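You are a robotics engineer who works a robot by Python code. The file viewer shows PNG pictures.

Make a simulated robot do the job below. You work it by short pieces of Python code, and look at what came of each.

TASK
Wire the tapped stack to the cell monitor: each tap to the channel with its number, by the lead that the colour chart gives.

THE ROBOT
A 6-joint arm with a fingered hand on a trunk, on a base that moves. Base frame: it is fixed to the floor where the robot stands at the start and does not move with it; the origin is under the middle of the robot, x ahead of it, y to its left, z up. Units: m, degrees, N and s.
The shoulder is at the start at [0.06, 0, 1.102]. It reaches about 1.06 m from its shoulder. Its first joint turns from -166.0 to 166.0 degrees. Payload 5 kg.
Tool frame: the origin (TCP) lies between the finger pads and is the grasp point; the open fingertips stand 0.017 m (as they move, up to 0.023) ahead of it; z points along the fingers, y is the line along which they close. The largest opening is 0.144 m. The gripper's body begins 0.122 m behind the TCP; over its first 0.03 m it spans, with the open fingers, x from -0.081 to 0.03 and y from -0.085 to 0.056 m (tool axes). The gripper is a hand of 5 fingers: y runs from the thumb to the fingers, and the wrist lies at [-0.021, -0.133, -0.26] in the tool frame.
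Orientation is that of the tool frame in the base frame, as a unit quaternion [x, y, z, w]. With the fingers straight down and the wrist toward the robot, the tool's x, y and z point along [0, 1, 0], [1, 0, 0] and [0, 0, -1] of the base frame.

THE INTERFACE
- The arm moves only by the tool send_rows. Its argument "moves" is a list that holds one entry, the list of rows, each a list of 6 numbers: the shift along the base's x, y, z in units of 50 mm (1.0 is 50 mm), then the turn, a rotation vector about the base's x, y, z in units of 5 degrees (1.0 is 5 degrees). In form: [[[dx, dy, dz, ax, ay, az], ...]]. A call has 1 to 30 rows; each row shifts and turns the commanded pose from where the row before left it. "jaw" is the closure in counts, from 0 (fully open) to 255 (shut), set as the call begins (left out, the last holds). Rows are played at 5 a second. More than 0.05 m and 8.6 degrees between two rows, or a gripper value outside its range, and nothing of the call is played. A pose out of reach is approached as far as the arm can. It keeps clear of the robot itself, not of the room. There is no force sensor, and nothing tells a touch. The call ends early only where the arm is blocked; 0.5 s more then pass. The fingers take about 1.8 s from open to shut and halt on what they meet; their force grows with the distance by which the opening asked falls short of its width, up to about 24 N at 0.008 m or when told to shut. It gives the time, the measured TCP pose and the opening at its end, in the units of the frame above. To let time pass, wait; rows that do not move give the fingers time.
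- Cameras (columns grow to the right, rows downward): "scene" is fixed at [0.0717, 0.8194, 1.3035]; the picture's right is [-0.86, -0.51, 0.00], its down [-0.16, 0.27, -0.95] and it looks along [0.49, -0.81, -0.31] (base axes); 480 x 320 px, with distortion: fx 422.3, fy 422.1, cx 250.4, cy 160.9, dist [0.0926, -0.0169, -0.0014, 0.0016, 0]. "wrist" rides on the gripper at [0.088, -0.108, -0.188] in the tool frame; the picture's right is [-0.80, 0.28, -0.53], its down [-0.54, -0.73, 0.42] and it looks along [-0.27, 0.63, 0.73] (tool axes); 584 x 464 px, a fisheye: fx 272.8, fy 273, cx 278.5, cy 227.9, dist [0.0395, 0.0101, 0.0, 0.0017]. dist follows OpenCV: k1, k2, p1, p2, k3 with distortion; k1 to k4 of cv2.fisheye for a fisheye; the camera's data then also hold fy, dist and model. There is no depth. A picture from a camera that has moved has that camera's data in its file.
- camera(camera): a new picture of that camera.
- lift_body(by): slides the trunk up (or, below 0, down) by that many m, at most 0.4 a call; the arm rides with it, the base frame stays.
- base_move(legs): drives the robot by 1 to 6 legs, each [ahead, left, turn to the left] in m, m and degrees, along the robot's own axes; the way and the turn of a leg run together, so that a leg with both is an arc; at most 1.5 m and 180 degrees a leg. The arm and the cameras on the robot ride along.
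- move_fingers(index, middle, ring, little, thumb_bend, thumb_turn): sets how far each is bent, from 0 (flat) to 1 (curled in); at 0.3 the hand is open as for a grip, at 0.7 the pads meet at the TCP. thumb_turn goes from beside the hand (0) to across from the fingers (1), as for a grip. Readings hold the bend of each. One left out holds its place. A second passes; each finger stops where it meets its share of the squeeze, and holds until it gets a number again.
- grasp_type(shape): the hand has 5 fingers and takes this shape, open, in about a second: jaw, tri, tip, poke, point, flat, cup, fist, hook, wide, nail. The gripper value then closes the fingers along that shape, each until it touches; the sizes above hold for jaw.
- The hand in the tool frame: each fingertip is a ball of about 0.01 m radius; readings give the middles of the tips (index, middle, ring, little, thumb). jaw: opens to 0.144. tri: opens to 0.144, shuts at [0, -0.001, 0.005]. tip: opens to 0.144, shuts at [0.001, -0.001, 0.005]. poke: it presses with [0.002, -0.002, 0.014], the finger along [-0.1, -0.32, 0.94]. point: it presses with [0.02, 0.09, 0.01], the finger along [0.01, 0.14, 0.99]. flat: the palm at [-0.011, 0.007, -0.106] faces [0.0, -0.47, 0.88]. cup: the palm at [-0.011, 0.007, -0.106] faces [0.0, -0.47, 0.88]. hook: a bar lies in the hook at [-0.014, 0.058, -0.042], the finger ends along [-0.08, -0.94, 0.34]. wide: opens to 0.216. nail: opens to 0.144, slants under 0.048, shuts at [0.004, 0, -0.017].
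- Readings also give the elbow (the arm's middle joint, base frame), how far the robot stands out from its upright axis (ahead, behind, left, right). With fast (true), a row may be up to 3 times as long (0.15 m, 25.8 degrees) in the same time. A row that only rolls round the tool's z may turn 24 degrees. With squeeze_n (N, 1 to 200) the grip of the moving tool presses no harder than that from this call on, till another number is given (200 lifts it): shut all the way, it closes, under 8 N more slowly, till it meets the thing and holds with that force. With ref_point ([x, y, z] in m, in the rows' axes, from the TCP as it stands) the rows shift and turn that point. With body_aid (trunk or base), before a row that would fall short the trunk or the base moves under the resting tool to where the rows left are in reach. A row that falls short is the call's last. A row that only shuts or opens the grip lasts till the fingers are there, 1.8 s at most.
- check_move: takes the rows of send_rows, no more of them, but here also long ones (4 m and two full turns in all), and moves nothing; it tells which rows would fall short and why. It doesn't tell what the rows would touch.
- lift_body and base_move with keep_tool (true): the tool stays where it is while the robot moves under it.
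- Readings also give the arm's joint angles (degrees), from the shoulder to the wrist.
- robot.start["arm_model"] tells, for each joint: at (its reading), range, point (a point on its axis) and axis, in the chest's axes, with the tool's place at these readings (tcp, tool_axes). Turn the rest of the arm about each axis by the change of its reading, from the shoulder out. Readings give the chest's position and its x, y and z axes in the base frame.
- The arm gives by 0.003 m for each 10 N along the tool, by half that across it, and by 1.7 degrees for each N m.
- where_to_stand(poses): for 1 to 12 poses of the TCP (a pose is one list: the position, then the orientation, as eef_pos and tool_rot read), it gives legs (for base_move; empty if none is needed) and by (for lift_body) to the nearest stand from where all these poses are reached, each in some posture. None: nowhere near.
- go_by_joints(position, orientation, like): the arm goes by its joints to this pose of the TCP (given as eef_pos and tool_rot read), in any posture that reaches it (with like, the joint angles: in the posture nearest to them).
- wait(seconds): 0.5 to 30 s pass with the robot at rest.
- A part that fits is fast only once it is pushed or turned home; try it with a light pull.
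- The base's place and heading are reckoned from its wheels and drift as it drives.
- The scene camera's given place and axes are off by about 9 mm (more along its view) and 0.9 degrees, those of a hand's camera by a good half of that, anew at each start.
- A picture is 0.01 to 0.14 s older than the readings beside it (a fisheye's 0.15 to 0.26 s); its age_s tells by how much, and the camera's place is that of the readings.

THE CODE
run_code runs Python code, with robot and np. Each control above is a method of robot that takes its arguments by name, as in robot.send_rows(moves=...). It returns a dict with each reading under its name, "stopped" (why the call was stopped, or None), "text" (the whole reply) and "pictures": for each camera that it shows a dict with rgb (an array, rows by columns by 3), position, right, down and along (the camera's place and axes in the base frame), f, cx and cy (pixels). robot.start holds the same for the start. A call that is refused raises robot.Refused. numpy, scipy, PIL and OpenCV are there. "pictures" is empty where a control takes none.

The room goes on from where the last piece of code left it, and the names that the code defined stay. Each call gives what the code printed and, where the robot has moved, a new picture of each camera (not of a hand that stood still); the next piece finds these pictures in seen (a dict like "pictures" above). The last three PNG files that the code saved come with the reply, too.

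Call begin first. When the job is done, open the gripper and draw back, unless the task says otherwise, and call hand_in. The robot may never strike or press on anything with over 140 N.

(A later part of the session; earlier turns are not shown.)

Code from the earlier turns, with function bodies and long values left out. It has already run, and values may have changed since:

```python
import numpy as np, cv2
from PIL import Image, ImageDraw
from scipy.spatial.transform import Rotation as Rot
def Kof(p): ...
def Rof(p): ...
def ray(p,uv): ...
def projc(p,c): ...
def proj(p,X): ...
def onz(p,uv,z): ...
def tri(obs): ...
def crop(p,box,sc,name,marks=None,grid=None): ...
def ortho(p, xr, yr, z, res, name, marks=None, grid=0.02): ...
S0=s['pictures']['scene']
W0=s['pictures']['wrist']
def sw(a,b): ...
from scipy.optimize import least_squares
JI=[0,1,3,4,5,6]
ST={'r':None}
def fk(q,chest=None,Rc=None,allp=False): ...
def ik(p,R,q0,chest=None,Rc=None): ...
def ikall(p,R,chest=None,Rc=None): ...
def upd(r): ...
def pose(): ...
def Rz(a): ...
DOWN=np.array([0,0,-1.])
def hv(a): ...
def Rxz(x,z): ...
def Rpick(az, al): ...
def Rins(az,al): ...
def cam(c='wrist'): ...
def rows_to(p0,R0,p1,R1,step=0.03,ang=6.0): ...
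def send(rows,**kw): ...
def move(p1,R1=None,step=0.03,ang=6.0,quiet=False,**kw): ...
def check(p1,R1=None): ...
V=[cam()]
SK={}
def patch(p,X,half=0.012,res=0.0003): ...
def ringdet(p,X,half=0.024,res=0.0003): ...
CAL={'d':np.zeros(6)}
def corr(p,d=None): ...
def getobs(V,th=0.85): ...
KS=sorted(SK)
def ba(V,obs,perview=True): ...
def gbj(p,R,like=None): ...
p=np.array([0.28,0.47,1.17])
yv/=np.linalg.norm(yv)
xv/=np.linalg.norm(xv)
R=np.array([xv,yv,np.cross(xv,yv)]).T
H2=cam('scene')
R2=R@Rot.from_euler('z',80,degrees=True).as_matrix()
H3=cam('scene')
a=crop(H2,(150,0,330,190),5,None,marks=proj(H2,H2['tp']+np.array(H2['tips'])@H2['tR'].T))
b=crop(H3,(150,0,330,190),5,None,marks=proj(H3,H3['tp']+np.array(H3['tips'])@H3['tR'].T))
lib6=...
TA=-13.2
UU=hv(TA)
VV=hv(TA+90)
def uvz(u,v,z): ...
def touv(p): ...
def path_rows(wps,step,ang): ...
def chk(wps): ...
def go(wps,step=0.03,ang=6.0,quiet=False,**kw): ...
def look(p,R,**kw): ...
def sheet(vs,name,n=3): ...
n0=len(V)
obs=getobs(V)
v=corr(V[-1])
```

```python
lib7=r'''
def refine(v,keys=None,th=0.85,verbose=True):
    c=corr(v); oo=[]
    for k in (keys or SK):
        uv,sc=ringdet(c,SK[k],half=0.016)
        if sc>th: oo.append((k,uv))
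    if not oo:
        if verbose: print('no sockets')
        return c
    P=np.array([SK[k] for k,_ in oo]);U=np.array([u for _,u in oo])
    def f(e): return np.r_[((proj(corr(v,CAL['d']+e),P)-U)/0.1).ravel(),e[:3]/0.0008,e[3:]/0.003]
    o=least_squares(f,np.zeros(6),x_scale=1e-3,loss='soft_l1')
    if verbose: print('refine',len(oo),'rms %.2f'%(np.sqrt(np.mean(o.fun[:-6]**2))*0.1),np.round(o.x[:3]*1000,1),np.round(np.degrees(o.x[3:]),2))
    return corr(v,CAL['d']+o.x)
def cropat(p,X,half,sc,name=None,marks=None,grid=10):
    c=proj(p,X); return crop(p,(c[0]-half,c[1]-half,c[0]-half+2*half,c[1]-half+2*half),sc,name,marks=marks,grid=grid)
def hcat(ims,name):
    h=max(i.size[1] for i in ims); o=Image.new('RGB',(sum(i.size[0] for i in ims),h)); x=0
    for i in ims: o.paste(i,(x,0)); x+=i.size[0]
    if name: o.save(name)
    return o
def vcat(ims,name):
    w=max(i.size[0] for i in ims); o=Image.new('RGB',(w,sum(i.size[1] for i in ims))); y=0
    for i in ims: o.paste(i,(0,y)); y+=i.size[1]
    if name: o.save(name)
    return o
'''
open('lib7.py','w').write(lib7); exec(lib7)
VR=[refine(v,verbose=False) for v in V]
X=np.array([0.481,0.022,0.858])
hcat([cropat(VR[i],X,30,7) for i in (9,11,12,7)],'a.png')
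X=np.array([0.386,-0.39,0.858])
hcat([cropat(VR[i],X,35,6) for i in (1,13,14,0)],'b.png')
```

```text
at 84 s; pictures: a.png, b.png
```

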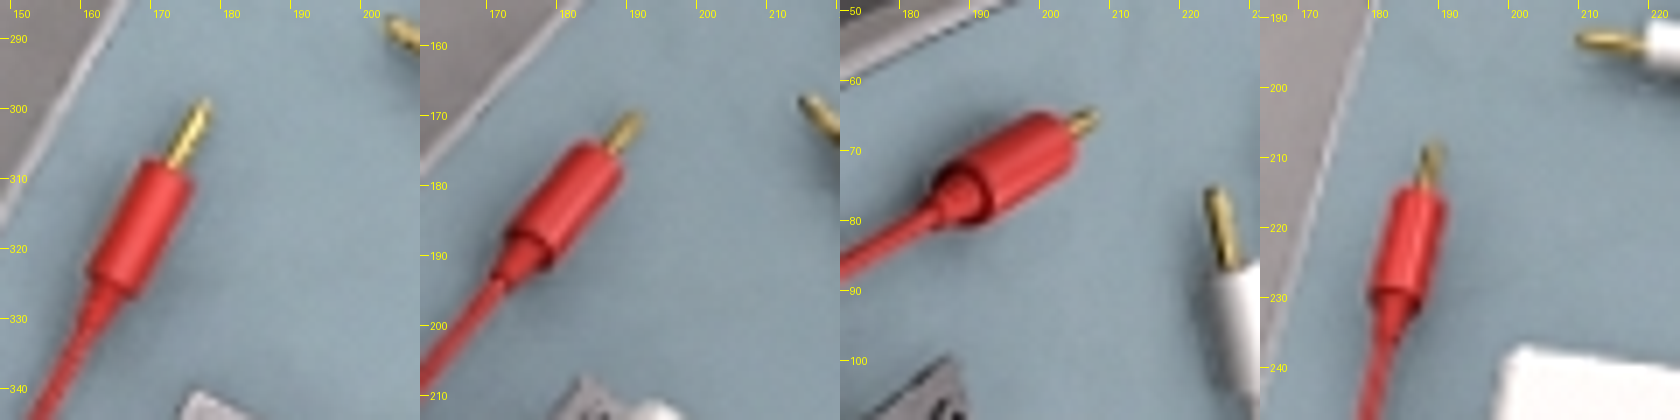

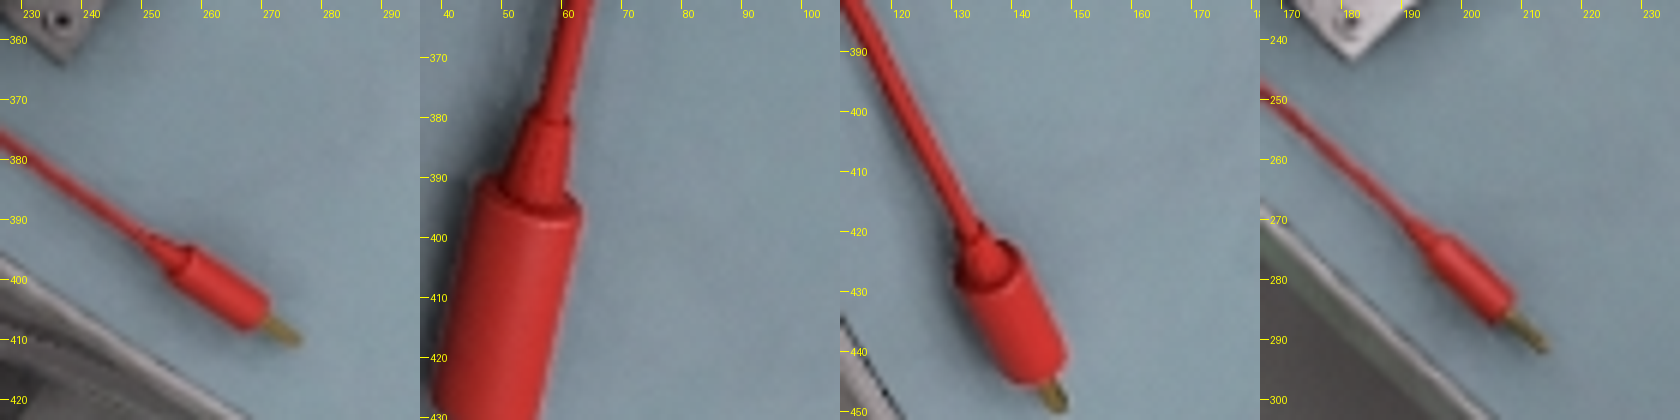

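```python
lib8=r'''
from scipy.ndimage import map_coordinates, gaussian_filter
DIM={'Lp':0.015,'Lb':0.028,'Rb':0.0068,'Rp':0.002,'Lc':0.011}
def contour(p,C,a,D=None,parts=('pin','body','front','rear','boot')):
    # C body centre, a unit axis toward the pin. returns px points, px normals, tags, s
    D=D or DIM
    w=C-p['position']; w/=np.linalg.norm(w)
    e1=np.cross(a,w); e1/=np.linalg.norm(e1); e2=np.cross(a,e1)
    if e2@w>0: e2=-e2      # toward camera
    sg=np.sign(a@w) or 1.  # pin points away from the camera
    ap=a-w*(a@w); ap/=np.linalg.norm(ap)
    h=D['Lb']/2; P=[];N=[];T=[];S=[]
    def add(x,n,t,s): P.append(x);N.append(n);T.append(t);S.append(s)
    k=abs(a@w); tn=k/np.sqrt(1-k*k)
    for side in(1,-1):
        if 'body' in parts:
            for s in np.linspace(-h*.9,h*.9,14): add(C+a*s+side*e1*D['Rb'],side*e1,'body',s)
        if 'pin' in parts:
            for s in np.linspace(h+min(0.002+D['Rb']*tn,D['Lp']-0.004),h+D['Lp']-0.0025,7): add(C+a*s+side*e1*D['Rp'],side*e1,'pin',s)
        if 'boot' in parts:
            for f in np.linspace(0.45,0.9,3): add(C-a*(h+f*D['Lc'])+side*e1*(0.0042-0.0014*f),side*e1,'boot',-h-f*D['Lc'])
        for t,end,phs in(('front',1,(0.45,0.6,0.75,0.88)),('rear',-1,(0.72,0.8,0.88))):
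            if t in parts:
                for c in phs:
                    sn=np.sqrt(1-c*c)
                    x=C+a*h*end+D['Rb']*(side*c*e1+sn*e2*sg*end)
                    add(x,ap*end*sn+side*e1*c*k,t,h*end)
    if 'pin' in parts:
        for ph in(-0.7,-0.35,0,0.35,0.7):
            n=ap*np.cos(ph)+e1*np.sin(ph); add(C+a*(h+D['Lp']-D['Rp'])+n*D['Rp'],n,'tip',h+D['Lp'])
    P=np.array(P);N=np.array(N);N/=np.linalg.norm(N,axis=1)[:,None]
    U=proj(p,P); Nn=proj(p,P+N*0.0005)-U; Nn/=np.linalg.norm(Nn,axis=1)[:,None]
    return U,Nn,np.array(T),np.array(S)
def feat(p):
    if 'lab' not in p:
        l=cv2.cvtColor(p['rgb'].astype(np.float32)/255,cv2.COLOR_RGB2LAB); p['lab']=l
    return p['lab']
def edges(p,U,N,T,rng=2.0):
    l=feat(p); ts=np.arange(-rng-1,rng+1.01,0.25)
    Tn=np.c_[-N[:,1],N[:,0]]; prof=0
    for o in(-0.6,0,0.6):
        Q=U[:,None,:]+N[:,None,:]*ts[None,:,None]+Tn[:,None,:]*o
        prof=prof+np.stack([map_coordinates(l[:,:,c],[Q[...,1],Q[...,0]],order=1,mode='nearest') for c in range(3)],-1)/3
    g=(prof[:,6:]-prof[:,:-6]); tt=ts[3:-3]
    G=np.sqrt((g*g*np.array([0.35,1,1])).sum(-1))
    pin=(T=='pin')|(T=='tip')
    G[pin]=np.maximum(-g[pin][:,:,2],0)
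    G=gaussian_filter(G,(0,1.0))
    i=np.argmax(G*np.exp(-0.5*(tt/(rng*1.2))**2),1); off=np.zeros(len(U)); wt=np.zeros(len(U))
    for n in range(len(U)):
        j=i[n]
        while 0<j<len(tt)-1 and (G[n,j+1]>G[n,j] or G[n,j-1]>G[n,j]): j+=1 if G[n,j+1]>G[n,j-1] else -1
        if 0<j<len(tt)-1:
            den=G[n,j-1]-2*G[n,j]+G[n,j+1]
            off[n]=tt[j]+(0.125*(G[n,j-1]-G[n,j+1])/den if den<-1e-6 else 0); wt[n]=min(1,G[n,j]/8)
    return U+N*off[:,None],wt
def fitgen(views,x0,model,prior=None,rngs=(3,2.5,2,1.5,1.5),parts=('pin','body','front','rear','boot'),keep=None):
    x=np.array(x0,float)
    for rng in rngs:
        E=[]
        for p in views:
            C,a,D=model(x,p); U,N,T,S=contour(p,C,a,D,parts); e,w=edges(p,U,N,T,rng)
            w=w*np.where(T=='boot',0.4,1)*((U[:,0]>3)&(U[:,0]<p['rgb'].shape[1]-3)&(U[:,1]>3)&(U[:,1]<p['rgb'].shape[0]-3))
            if keep: w=w*keep(p,U,N,T,S)
            E.append((e,w,N))
        def f(x):
            r=[]
            for p,(e,w,N) in zip(views,E):
                C,a,D=model(x,p); U=contour(p,C,a,D,parts)[0]; r.append(((U-e)*N).sum(1)*w/0.3)
            if prior: r.append(prior(x))
            return np.concatenate(r)
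        o=least_squares(f,x,x_scale=1e-3,loss='cauchy'); x=o.x
    n=sum(len(e[1]) for e in E); W=np.concatenate([e[1] for e in E])
    return x,np.median(np.abs(o.fun[:n][W>0.3]))*0.3,E
def overlay(p,C,a,D=None,half=30,sc=8,E=None,extra=None):
    c=proj(p,C+a*0.004); x0,y0=int(c[0]-half),int(c[1]-half)
    im=crop(p,(x0,y0,x0+2*half,y0+2*half),sc,None,grid=10,marks=extra); d=ImageDraw.Draw(im)
    for u in contour(p,C,a,D)[0]:
        X=(u[0]-x0+.5)*sc;Y=(u[1]-y0+.5)*sc; d.ellipse([X-1,Y-1,X+1,Y+1],fill=(0,255,255))
    return im
'''
open('lib8.py','w').write(lib8); exec(lib8)
def md(x,p):
    a=hv(np.degrees(x[3]))*np.cos(x[4]); a[2]=np.sin(x[4])
    return x[:3],a,{'Lp':x[5],'Lb':x[6],'Rb':x[7],'Rp':x[8],'Lc':0.011}
c,e=tri([(VR[9],(168.5,317)),(VR[11],(180.5,182)),(VR[12],(196,72)),(VR[7],(186,222))]);print(c,e)
vs=[VR[i] for i in (9,11,12,7)]
x,m,E=fitgen(vs,np.r_[c,np.radians(75),0,0.015,0.028,0.0068,0.002],md);print(x*1000,np.degrees(x[3:5]),m)
hcat([overlay(p,*md(x,p),half=26) for p in vs],'a.png')
c,e=tri([(VR[1],(263,401.5)),(VR[13],(50.5,412)),(VR[14],(139.5,433.5)),(VR[0],(202,280))]);print(c,e)
vs=[VR[i] for i in (1,13,14,0)]
x,m,E=fitgen(vs,np.r_[c,np.radians(-103),0,0.015,0.028,0.0068,0.002],md);print(x*1000,np.degrees(x[3:5]),m)
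hcat([overlay(p,*md(x,p),half=36,sc=6) for p in vs],'b.png')
```

```text
[0.4652 0.0154 0.8579] [array([ 0.1, -0.3]), array([0.8, 0.1]), array([ 0. , -0.1]), array([-0.5,  0.7])]
[ 465.5798   14.5158  857.4784 1336.9066  -22.9403   17.2778   26.6756    6.0264    2.315 ] [76.5991 -1.3144] 0.06959652431249962
[ 0.3678 -0.3981  0.8567] [array([ 0.1, -0. ]), array([-0.1, -0.6]), array([ 0.5, -0. ]), array([-0.1,  0.3])]
[  367.44    -397.0884   857.9697 -1804.8803    -5.8159    17.2753    27.3999     6.0167     1.8525] [-103.412    -0.3332] 0.14249961295636837
at 84 s; pictures: a.png, b.png
```

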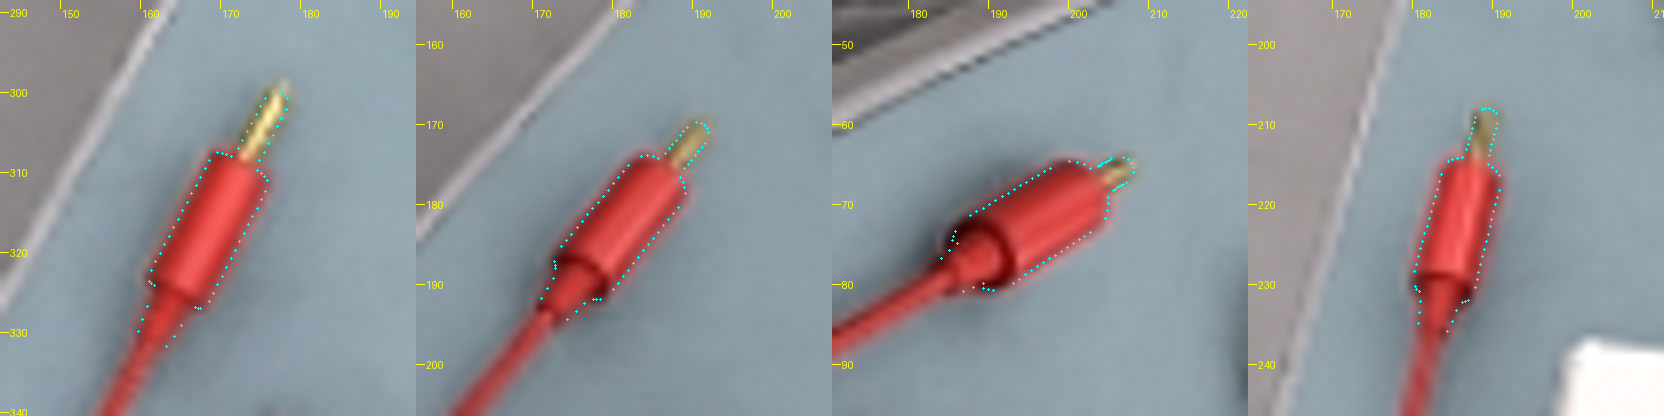

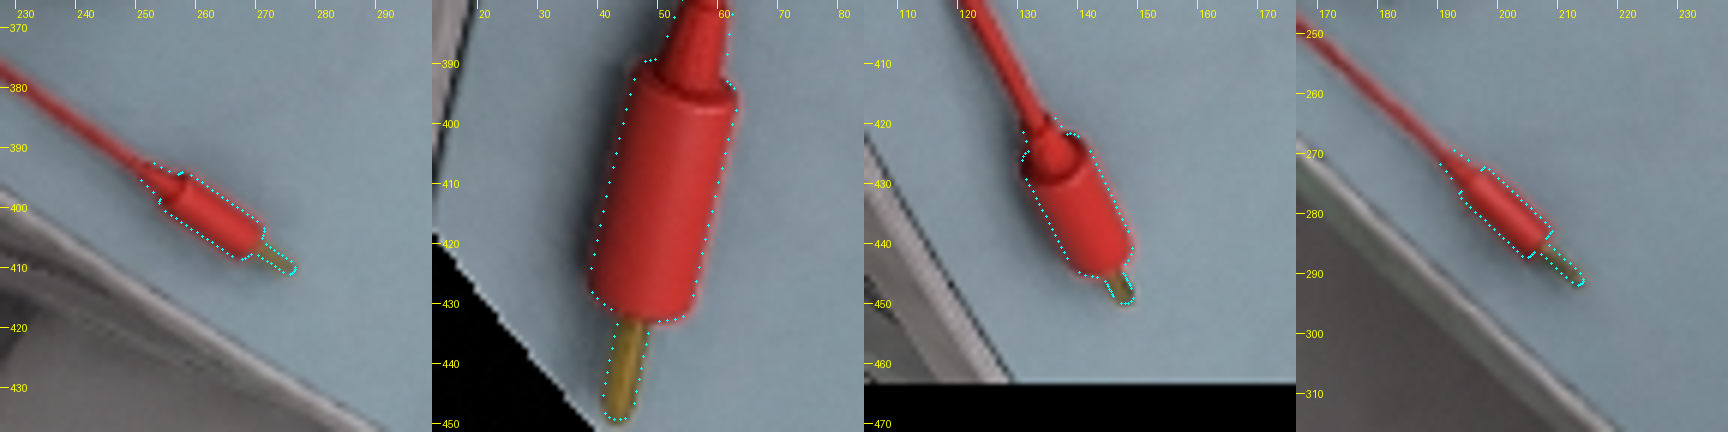

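```python
DIM.update(Lp=0.0172,Lb=0.0275,Rb=0.006,Rp=0.002)
ZT=0.8517; ZP=0.8577
lib9=r'''
def orthouv(p,ur,vr,z,res,name=None,marks=None,grid=0.05):
    us=np.arange(ur[1],ur[0],-res); vs=np.arange(vr[1],vr[0],-res)
    Vg,Ug=np.meshgrid(vs,us)
    X=Ug.reshape(-1,1)*UU+Vg.reshape(-1,1)*VV+np.array([0,0,z])
    uv=proj(p,X).astype(np.float32)
    a=cv2.remap(p['rgb'],uv[:,0].reshape(Ug.shape),uv[:,1].reshape(Ug.shape),cv2.INTER_CUBIC)
    im=Image.fromarray(a); d=ImageDraw.Draw(im)
    for x in np.arange(np.ceil(ur[0]/grid)*grid,ur[1],grid):
        v=(ur[1]-x)/res; d.line([0,v,8,v],fill=(255,255,0)); d.text((10,v-5),'%.2f'%x,fill=(255,255,0))
        for y in np.arange(np.ceil(vr[0]/grid)*grid,vr[1],grid):
            u=(vr[1]-y)/res; d.point([u,v,u+1,v,u,v+1,u+1,v+1],fill=(255,255,0))
    for y in np.arange(np.ceil(vr[0]/grid)*grid,vr[1],grid):
        u=(vr[1]-y)/res; d.line([u,0,u,8],fill=(255,255,0)); d.text((u-10,10),'%.2f'%y,fill=(255,255,0))
    for m in (marks if marks is not None else []):
        m=touv(m);u=(vr[1]-m[1])/res; v=(ur[1]-m[0])/res
        d.line([u-5,v,u+5,v],fill=(255,0,255));d.line([u,v-5,u,v+5],fill=(255,0,255))
    if name: im.save(name)
    return im
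'''
open('lib9.py','w').write(lib9); exec(lib9)
go([(uvz(0.56,-0.2,1.08),Rins(-40,55))])
a=look(uvz(0.62,-0.42,1.10),Rins(-40,70))
b=look(uvz(0.75,-0.40,1.15),Rins(-40,70))
sheet([a,b],'a.png',2)
orthouv(corr(b),(0.38,1.1),(-0.75,-0.1),ZP,0.0008,'b.png')
```

```text
t 88.1 uvz [ 0.5607 -0.2004  1.0771] err [ 0.6 -0.5 -2.9] deg 0.2 q [  53.4    0.2  116.8 -105.1  -64.7   50.9] w 0.0001
t 91.5 uvz [ 0.6183 -0.4195  1.1029] err [-1.5  0.9  2.9] deg 0.5 q [  63.2   42.3   50.6 -105.2 -105.5   90.8] w 0.0001
Traceback (most recent call last):
  File "code18", line 27, in <module>
    b=look(uvz(0.75,-0.40,1.15),Rins(-40,70))
RuntimeError: would fall short: row 1 (row 1: the arm is stretched; short by 0.071 m and 0.0 degrees; no clear posture reaches the last pose from here; it does with the base 0.0 m ahead and -0.2 to the left; it does with the tool turned by [-19.0, -23.0, 0.0] degrees about the base axes; with body_aid the robot looks for a place from which the rows are in reach)
at 94 s; pictures: scene, wrist
```

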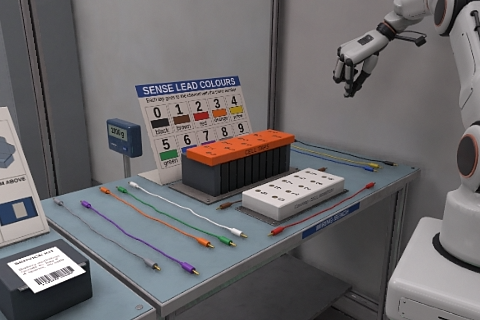

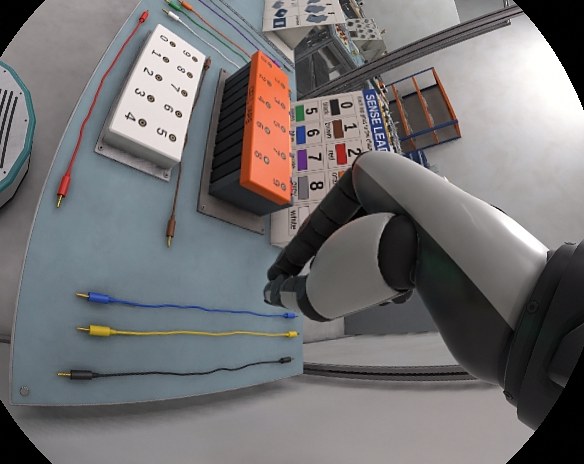

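```python
a=refine(V[-1])
orthouv(a,(0.38,1.1),(-0.7,0.1),ZP,0.0008,'b.png')
crop(V[0],(300,150,584,464),3,'a.png',grid=20)
# wall/floor line from the start picture
w0=corr(W0)
for uv in [(125,437),(190,352),(215,318),(250,272),(385,135),(530,28)]:
    print(uv,touv(onz(w0,uv,0.0)))
crop(W0,(60,100,400,464),3,'c.png',grid=20)
```

```text
refine 15 rms 0.08 [ 0.7 -1.1 -1.2] [ 0.07  0.06 -0.08]
(125, 437) [-0.3157 -0.6331  0.    ]
(190, 352) [ 0.1624 -0.6309  0.    ]
(215, 318) [ 0.3715 -0.6266  0.    ]
(250, 272) [ 0.704  -0.6253  0.    ]
(385, 135) [ 3.7729 -0.9771  0.    ]
(530, 28) [-4.5939  0.399   0.    ]
at 94 s; pictures: b.png, a.png, c.png
```

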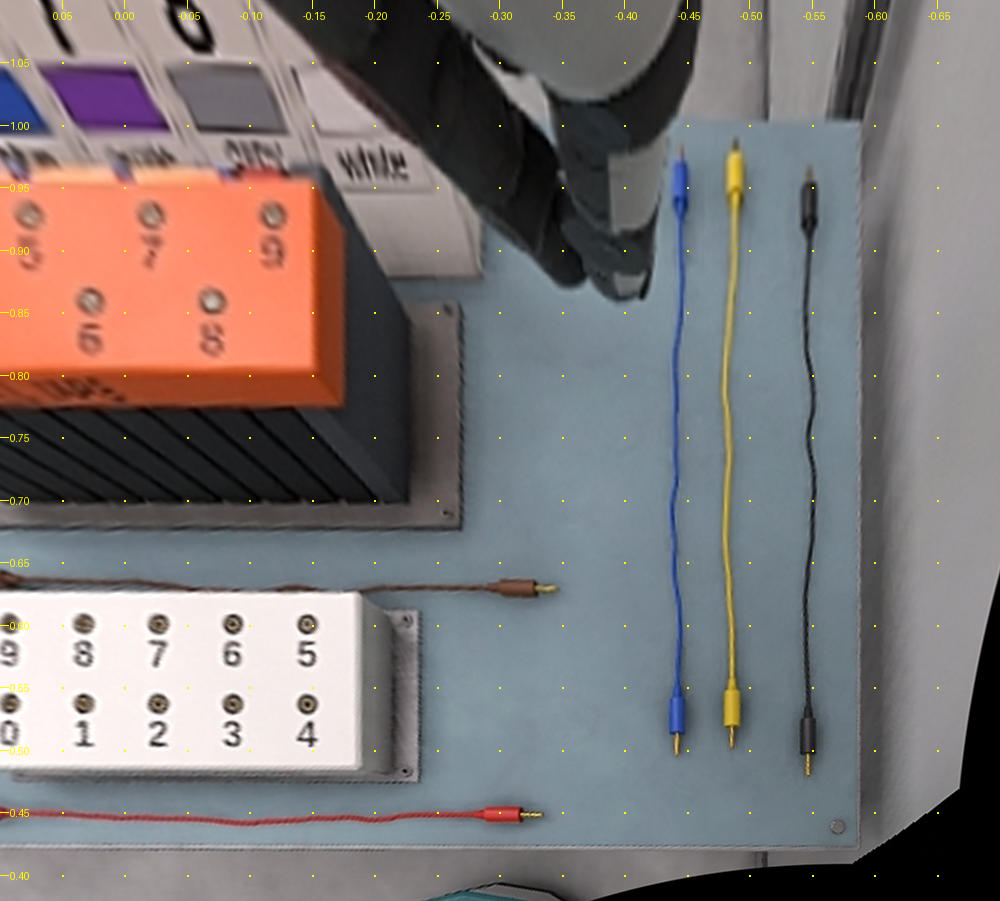

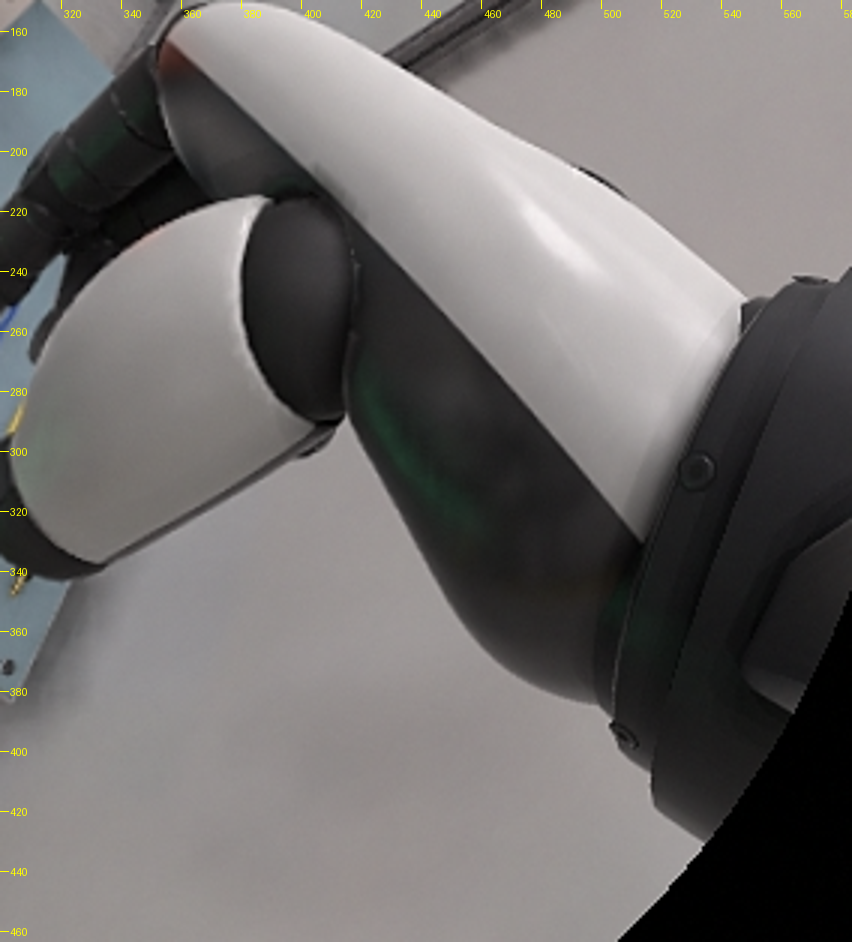

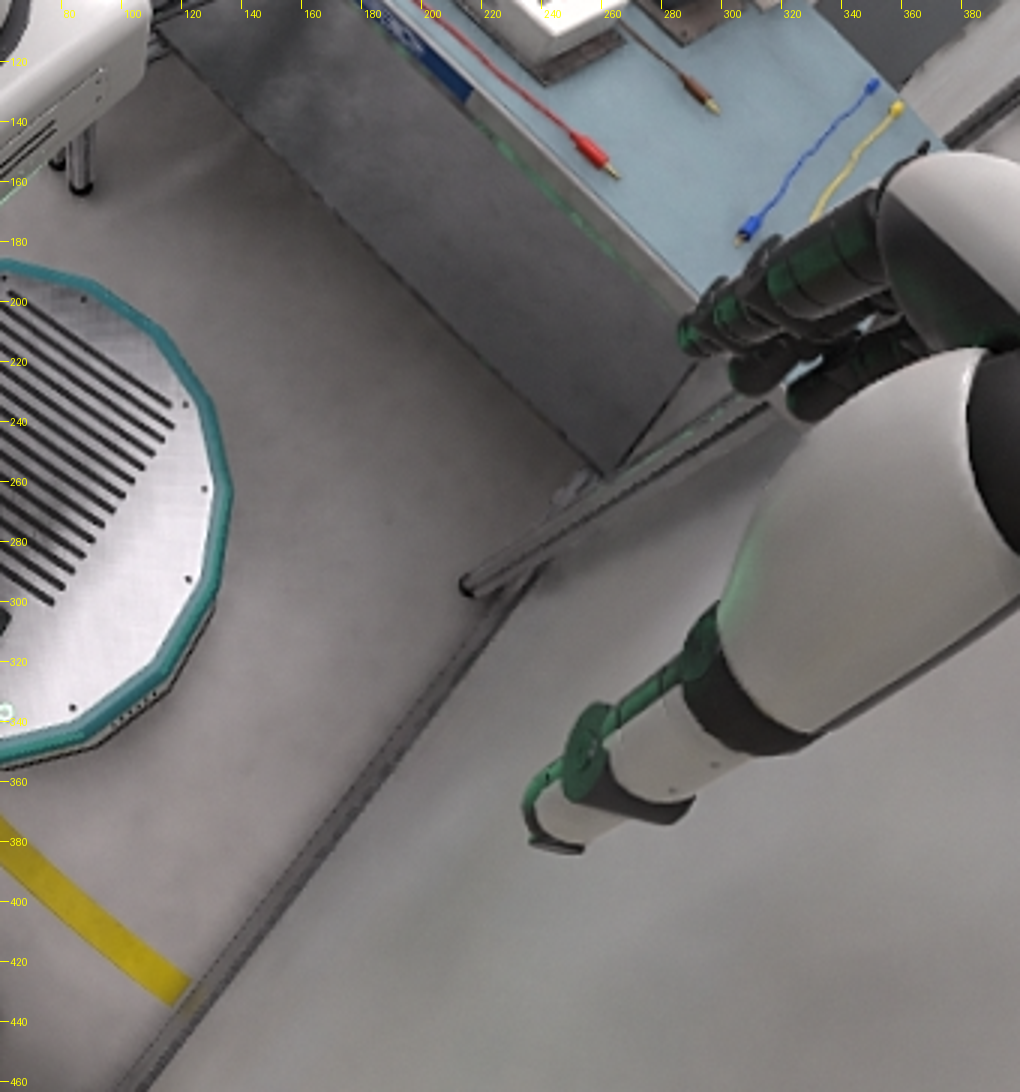

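```python
lib10=r'''
OO=np.zeros(3)
def uvz(u,v,z): return OO+UU*u+VV*v+np.array([0,0,z])
def touv(p):
    p=np.array(p)-OO; return np.stack([p@UU,p@VV,p[...,2]],-1)
HS=np.array([[0,0.022,0.005,.0095],[0,-0.022,0.004,.0095],[0.002,0.037,-0.015,.011],[0.008,0.048,-0.045,.012],[0.018,0.045,-0.095,.014],
[-0.016,0.047,-0.038,.012],[-0.014,0.005,-0.042,.011],[-0.041,0.045,-0.047,.012],[-0.038,0.005,-0.05,.011],[-0.064,0.04,-0.061,.012],[-0.068,0.035,-0.105,.014],[-0.016,0.047,-0.095,.013],
[0.003,-0.04,-0.02,.012],[0.008,-0.05,-0.065,.015],[0.01,-0.05,-0.115,.022],[-0.02,0,-0.125,.04],[-0.02,-0.05,-0.155,.04],[-0.021,-0.085,-0.19,.04],[-0.021,-0.133,-0.26,.055],
[0.09,-0.118,-0.205,.025],[0.04,-0.1,-0.195,.012]])
HN=['itip','ttip','idip','ipip','imcp','mpip','mdip','rpip','rdip','lpip','lmcp','mmcp','tip_j','tmcp','tbase','palm','palm2','flange','wrist','cam','bracket']+['fore']*5
BOX={'table':([0.423,-0.587,0.7],[1.0,1.8,0.8517]),'monitor':([0.487,-0.212,0.8],[0.612,0.076,0.896]),'stack':([0.697,-0.248,0.8],[0.83,0.112,0.978]),
'chart1':([0.88,-0.287,0.8],[1.05,0.15,0.94]),'chart2':([0.91,-0.287,0.8],[1.05,0.15,1.03]),'chart3':([0.945,-0.287,0.8],[1.05,0.15,1.14]),'wall':([-1,-1,0],[2,-0.62,3]),
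'kit':([0.46,0.56,0.8],[0.70,0.80,0.95]),'chartL':([0.76,0.48,0.8],[1.05,1.0,1.15]),'scale':([1.0,-0.1,0.8],[1.3,0.4,1.1])}
def spheres(p,R):
    P=p+HS[:,:3]@R.T; r=HS[:,3]
    sh=np.array(ST['r']['chest position'])+np.array(ST['r']['chest axes']).T@np.array([0.061,0,0]); w=P[18]
    d=w-sh; L=min(np.linalg.norm(d),0.767); e=d/np.linalg.norm(d); a=(0.356**2-0.412**2+L*L)/(2*L); hh=np.sqrt(max(0,0.356**2-a*a))
    up=np.array([0,0,1.])-e*e[2]; up/=np.linalg.norm(up); el=sh+e*a+up*hh
    F=np.array([w+(el-w)*t for t in(0.15,0.3,0.5,0.75,1.0)])
    return np.vstack([P,F]),np.r_[r,[0.05,0.052,0.055,0.06,0.075]]
def clear(p,R,skip=()):
    P,r=spheres(p,R); Q=touv(P); out=[]
    for k,(lo,hi) in BOX.items():
        lo=np.array(lo);hi=np.array(hi)
        d=np.maximum(lo-Q,Q-hi); dd=np.linalg.norm(np.maximum(d,0),axis=1)+np.minimum(d.max(1),0)-r
        for i,n in enumerate(HN):
            if n in skip: dd[i]=9
        i=np.argmin(dd); out.append((round(float(dd[i]),4),k,HN[i]))
    return sorted(out)
CMD={'p':None,'R':None}
def sync(): CMD['p'],CMD['R']=pose()
def path_rows(wps,step,ang):
    p0,R0=CMD['p'],CMD['R']; rows=[]
    for p1,R1 in wps:
        if R1 is None: R1=R0
        p1=np.array(p1,float)
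        rows+=rows_to(p0,R0,p1,R1,step,ang); p0,R0=p1,R1
    return rows
def pathclear(wps,skip=()):
    p,R=CMD['p'].copy(),CMD['R'].copy(); best=(9,)
    for r in path_rows(wps,0.02,5):
        p=p+np.array(r[:3])*0.05; R=Rot.from_rotvec(np.array(r[3:])*5,degrees=True).as_matrix()@R
        best=min(best,clear(p,R,skip)[0])
    return best
def go(wps,step=0.03,ang=6.0,quiet=False,margin=0.005,skip=(),nochk=False,**kw):
    if not nochk:
        t=chk(wps)
        if not t.startswith('every row'): raise RuntimeError(t)
    c=pathclear(wps,skip)
    if c[0]<margin: raise RuntimeError('clearance %s'%(c,))
    r=send(path_rows(wps,step,ang)+[[0]*6],**kw)
    CMD['p']=np.array(wps[-1][0],float)
    for w in wps:
        if w[1] is not None: CMD['R']=w[1]
    p,R=pose()
    if not quiet: print('t',r['t'],'uvz',touv(p),'err',np.round((p-CMD['p'])*1000,1),'deg %.1f'%np.degrees(Rot.from_matrix(R@CMD['R'].T).magnitude()),'q',np.array(r['joint angles'])[JI],'w',r['gripper_width'],'clr',c)
    if r['stopped']:
        sync(); raise RuntimeError(r['stopped'])
    return r
def rel(d,**kw): return go([(CMD['p']+np.array(d),None)],**kw)
def snap():
    upd(robot.wait(seconds=0.5)); return cam()
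def truetcp(c):
    # TCP pose implied by the refined camera
    return c['position']-Rof(c)@CT['R'].T@CT['p'], Rof(c)@CT['R'].T
'''
open('lib10.py','w').write(lib10); exec(lib10)
cs=[corr(v) for v in V]
CT={'p':np.mean([c['tR'].T@(c['position']-c['tp']) for c in cs],0),'R':Rot.from_matrix([c['tR'].T@Rof(c) for c in cs]).mean().as_matrix()}
print(CT, np.std([c['tR'].T@(c['position']-c['tp']) for c in cs],0))
sync()
go([(uvz(0.56,-0.2,1.08),Rins(-40,55)),(uvz(0.585,0.0,0.97),Rins(-13,40))])
for d in [(0,0,0),(0.001,0,0),(0.001,0,0),(-0.001,0,0),(0,0.001,0),(0,0.001,0),(0,-0.002,0),(0,0,-0.001),(0,0,-0.001),(0,0,0.002)]:
    rel(d,quiet=True,nochk=True); v=snap(); c=refine(v,verbose=False)
    print(d,'read-cmd',np.round((v['tp']-CMD['p'])*1000,1),'true-cmd',np.round((truetcp(c)[0]-CMD['p'])*1000,2),np.round(Rot.from_matrix(truetcp(c)[1]@CMD['R'].T).as_rotvec(degrees=True),2))
```

```text
{'p': array([ 0.0892, -0.1163, -0.1932]), 'R': array([[-0.7988, -0.5388, -0.2675],
       [ 0.2867, -0.7319,  0.6181],
       [-0.5289,  0.417 ,  0.7392]])} [0.001  0.0006 0.001 ]
t 100.2 uvz [ 0.5865 -0.0007  0.9699] err [ 1.3 -1.  -0.1] deg 0.4 q [ 36.7   7.6 133.6 -78.1 -62.4   0.4] w 0.0001 clr (0.0613, 'monitor', 'itip')
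(0, 0, 0) read-cmd [ 1.2 -0.9 -0.2] true-cmd [ 1.01 -0.75 -1.41] [ 0.43 -0.17 -0.16]
(0.001, 0, 0) read-cmd [ 1.7 -0.9 -1.4] true-cmd [ 0.82 -0.95 -0.7 ] [ 0.43 -0.18 -0.16]
(0.001, 0, 0) read-cmd [ 1.  -0.8 -0.8] true-cmd [ 0.37 -1.07 -0.26] [ 0.43 -0.19 -0.15]
(-0.001, 0, 0) read-cmd [ 1.3 -1.8  1.2] true-cmd [ 0.56 -0.85  0.17] [ 0.43 -0.19 -0.15]
(0, 0.001, 0) read-cmd [ 1.5 -1.8 -0.8] true-cmd [ 1.15 -1.19  0.08] [ 0.44 -0.19 -0.15]
(0, 0.001, 0) read-cmd [ 1.5 -1.7 -0.3] true-cmd [ 1.2  -1.43 -0.51] [ 0.42 -0.18 -0.17]
(0, -0.002, 0) read-cmd [ 2.5 -0.8 -0.2] true-cmd [ 1.4  -0.89 -0.09] [ 0.42 -0.18 -0.16]
(0, 0, -0.001) read-cmd [ 2.  -0.8 -1. ] true-cmd [ 1.12 -1.52  0.37] [ 0.43 -0.19 -0.15]
(0, 0, -0.001) read-cmd [ 2.  -0.8  0. ] true-cmd [ 1.12 -1.53  1.37] [ 0.43 -0.19 -0.16]
(0, 0, 0.002) read-cmd [ 1.3 -0.7  0.6] true-cmd [ 0.74 -1.36  1.27] [ 0.45 -0.19 -0.14]
at 123 s; pictures: scene, wrist
```

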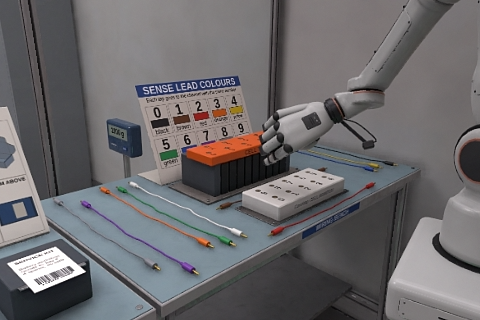

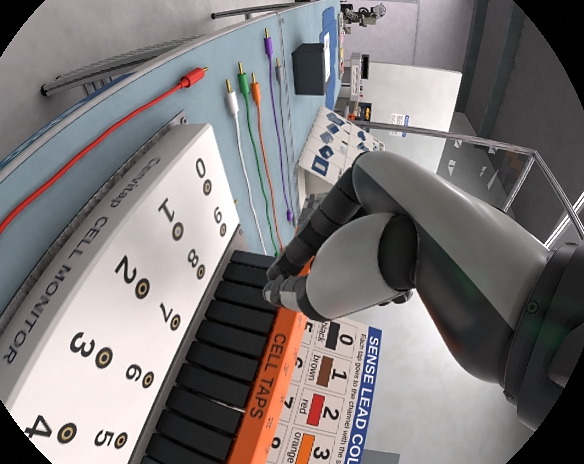

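```python
lib11=r'''
G0=np.array([0.0005,-0.001,0.0047])
def mflat(x,p): return np.array([x[0],x[1],ZP]),hv(np.degrees(x[2])),None
def fitflat(views,C,az,show=None,keep=None,rngs=(4,3,2.5,2,1.5,1.5)):
    x,m,E=fitgen(views,[C[0],C[1],np.radians(az)],mflat,rngs=rngs,keep=keep)
    C=np.array([x[0],x[1],ZP]);az=np.degrees(x[2])
    print('flat fit uv',touv(C),'az %.1f'%az,'med res %.2f'%m)
    if show: hcat([overlay(p,C,hv(az),half=36,sc=7) for p in views],show)
    return C,az
def pickpose(C,az,al=40,back=0.002,h=0.0095):
    R=Rpick(az,al); g=C-hv(az)*back; g[2]=ZT+h
    return g-R@G0,R
'''
open('lib11.py','w').write(lib11); exec(lib11)
C=onz(VR[9],(219,298),ZP)
C,az=fitflat([VR[9],VR[11],VR[12]],C,167,'a.png')
p,R=pickpose(C,az); print(clear(p,R)[:4],clear(p,R,skip=('itip','ttip'))[:4]); print(np.round(ikall(p,R)))
orthouv(VR[9],(0.38,1.1),(-0.1,0.7),ZP,0.0008,'b.png')
```

```text
flat fit uv [0.5089 0.1913 0.8577] az 168.7 med res 0.24
[(-0.0006, 'table', 'itip'), (0.0057, 'stack', 'flange'), (0.0566, 'monitor', 'tmcp'), (0.1541, 'chart2', 'wrist')] [(0.0057, 'stack', 'flange'), (0.0064, 'table', 'lpip'), (0.0566, 'monitor', 'tmcp'), (0.1541, 'chart2', 'wrist')]
[[   9.   53.    0.   78.    4.  107. -123.]
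 [   9.   53.    0.   78. -107. -107.  126.]]
at 123 s; pictures: a.png, b.png
```

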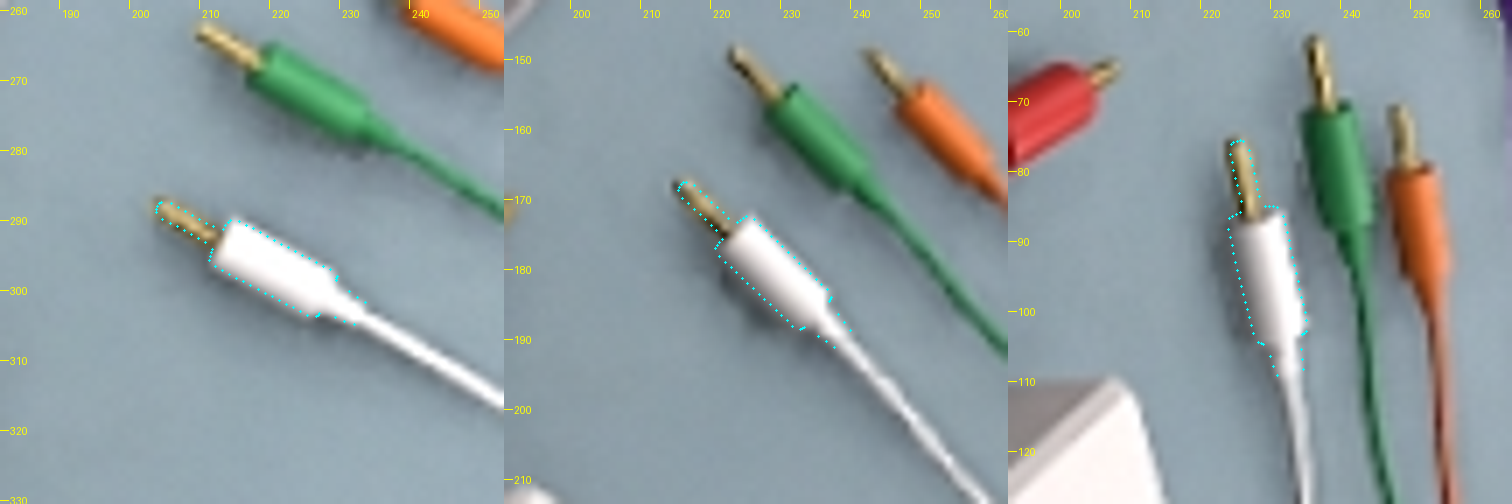

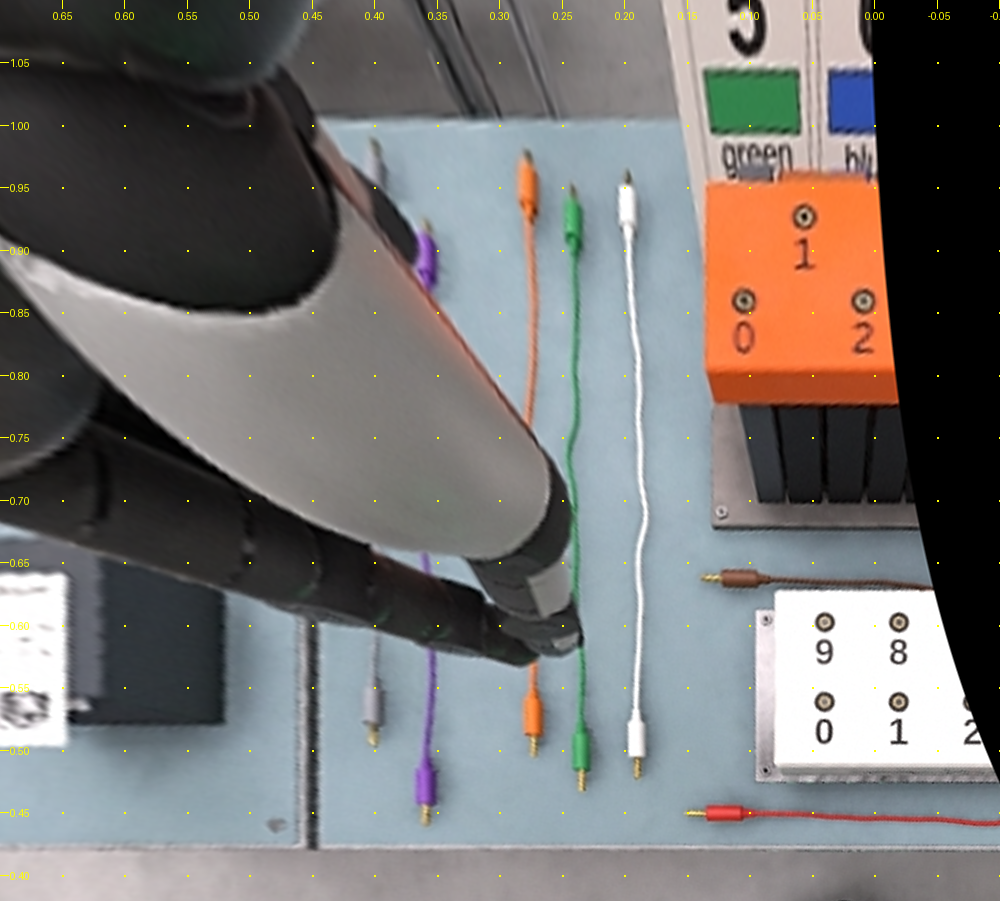

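```python
p,R=pickpose(C,167.5,35); print(clear(p,R,skip=('itip','ttip'))[:3])
go([(uvz(0.54,0.12,1.0),Rins(-13,80)),(p+[0,0,0.10],R)],jaw=208)
go([(p+[0,0,0.03],R)])
v=snap(); c=refine(v)
C2,az2=fitflat([c],C,167.5)
tp,tR=truetcp(c); tips=tp+np.array(v['tips'])@tR.T
print(v['tips'],touv(tp),touv(CMD['p']))
overlay(c,C2,hv(az2),half=60,sc=7,extra=proj(c,tips[[0,4]])).save('a.png')
```

```text
[(0.0143, 'table', 'lpip'), (0.0235, 'stack', 'flange'), (0.0568, 'monitor', 'tmcp')]
t 129.2 uvz [0.5156 0.1923 0.9636] err [ 1.6 -0.4 -1.2] deg 0.4 q [   8.8   39.8   81.8 -105.4 -110.4  130.5] w 0.0244 clr (0.0647, 'monitor', 'itip')
t 130.3 uvz [0.5144 0.1907 0.8942] err [ 0.1 -1.7 -0.6] deg 0.4 q [   9.    45.4   83.1 -108.9 -103.1  122.5] w 0.0244 clr (0.0295, 'table', 'itip')
no sockets
flat fit uv [0.5088 0.1909 0.8577] az 168.2 med res 0.13
[[0.0004, 0.0223, 0.0062], [-0.0113, -0.0053, -0.0673], [-0.035, -0.0094, -0.079], [-0.0522, -0.0122, -0.0878], [-0.0006, -0.0237, 0.0036]] [0.5136 0.1906 0.8943] [0.514  0.1923 0.8948]
at 131 s; pictures: scene, wrist, a.png
```

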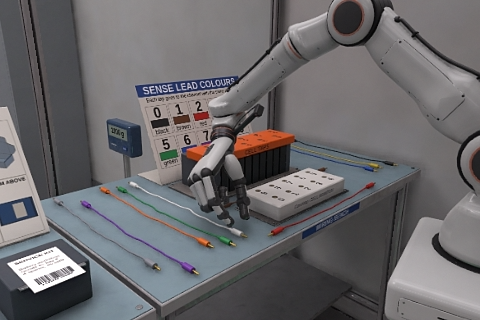

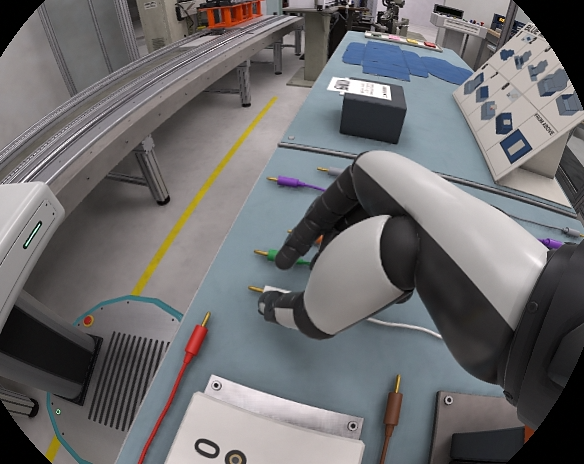

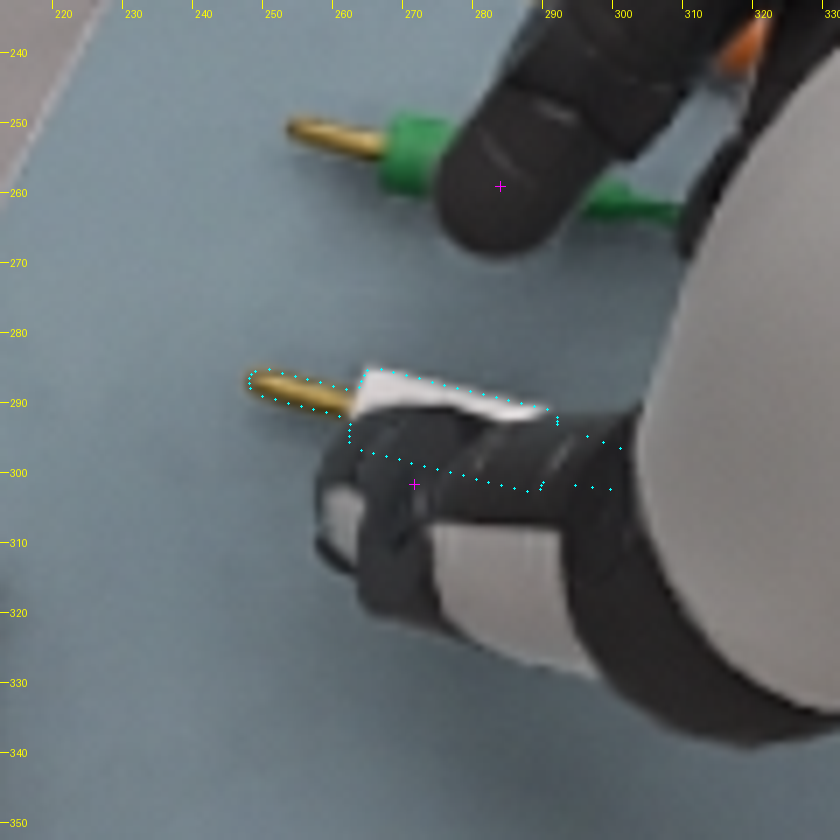

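```python
off=tp-CMD['p']
p,R=pickpose(C2,168,35)
go([(p-off+[0,0,0.008],R)],step=0.012,skip=('itip','ttip'))
go([(p-off,R)],step=0.004,skip=('itip','ttip'))
v1=snap(); c1=corr(v1); print(touv(truetcp(c1)[0]),touv(p),v1['tips'])
r=send([[0]*6]*4,jaw=255); print(r['gripper_width'],r['fingertips'],r['eef_pos'])
v2=snap(); c2=corr(v2)
rel([0,0,0.02],step=0.006,skip=('itip','ttip'))
v3=snap(); c3=corr(v3); print(ST['r']['gripper_width'],v3['tips'])
hcat([crop(c,(230,235,330,335),6,None,grid=10) for c in(c1,c2,c3)],'a.png')
```

```text
t 131.6 uvz [0.5166 0.1924 0.8743] err [ 2.  -1.9  1. ] deg 0.6 q [   8.8   47.6   82.5 -109.5 -101.2  120.7] w 0.0244 clr (0.0228, 'table', 'lpip')
t 132.6 uvz [0.5171 0.1926 0.8661] err [ 2.5 -1.8  0.8] deg 0.7 q [   8.7   48.4   82.1 -109.9 -100.7  120.3] w 0.0249 clr (0.0148, 'table', 'lpip')
[0.5169 0.1935 0.8683] [0.5138 0.192  0.8648] [[-0.0002, 0.0212, 0.0047], [-0.0113, -0.0053, -0.0673], [-0.035, -0.0094, -0.079], [-0.0522, -0.0122, -0.0878], [0.0013, -0.025, 0.0035]]
0.0131 [[0.0015, 0.0116, 0.0045], [-0.0134, -0.005, -0.0744], [-0.0351, -0.0094, -0.0843], [-0.0509, -0.0101, -0.0932], [0.0028, -0.0123, 0.0018]] [0.5482, 0.0698, 0.8683]
t 138.2 uvz [0.5145 0.1932 0.8855] err [ 0.1 -0.6  0.2] deg 0.6 q [   8.8   46.3   82.9 -109.2 -102.1  121.6] w 0.0 clr (0.0348, 'stack', 'flange')
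0.0 [[0.0012, 0.0074, 0.0055], [-0.0117, -0.0048, -0.0754], [-0.0354, -0.0098, -0.0847], [-0.0505, -0.0108, -0.0947], [-0.0002, -0.0067, 0.0045]]
at 139 s; pictures: scene, wrist, a.png
```

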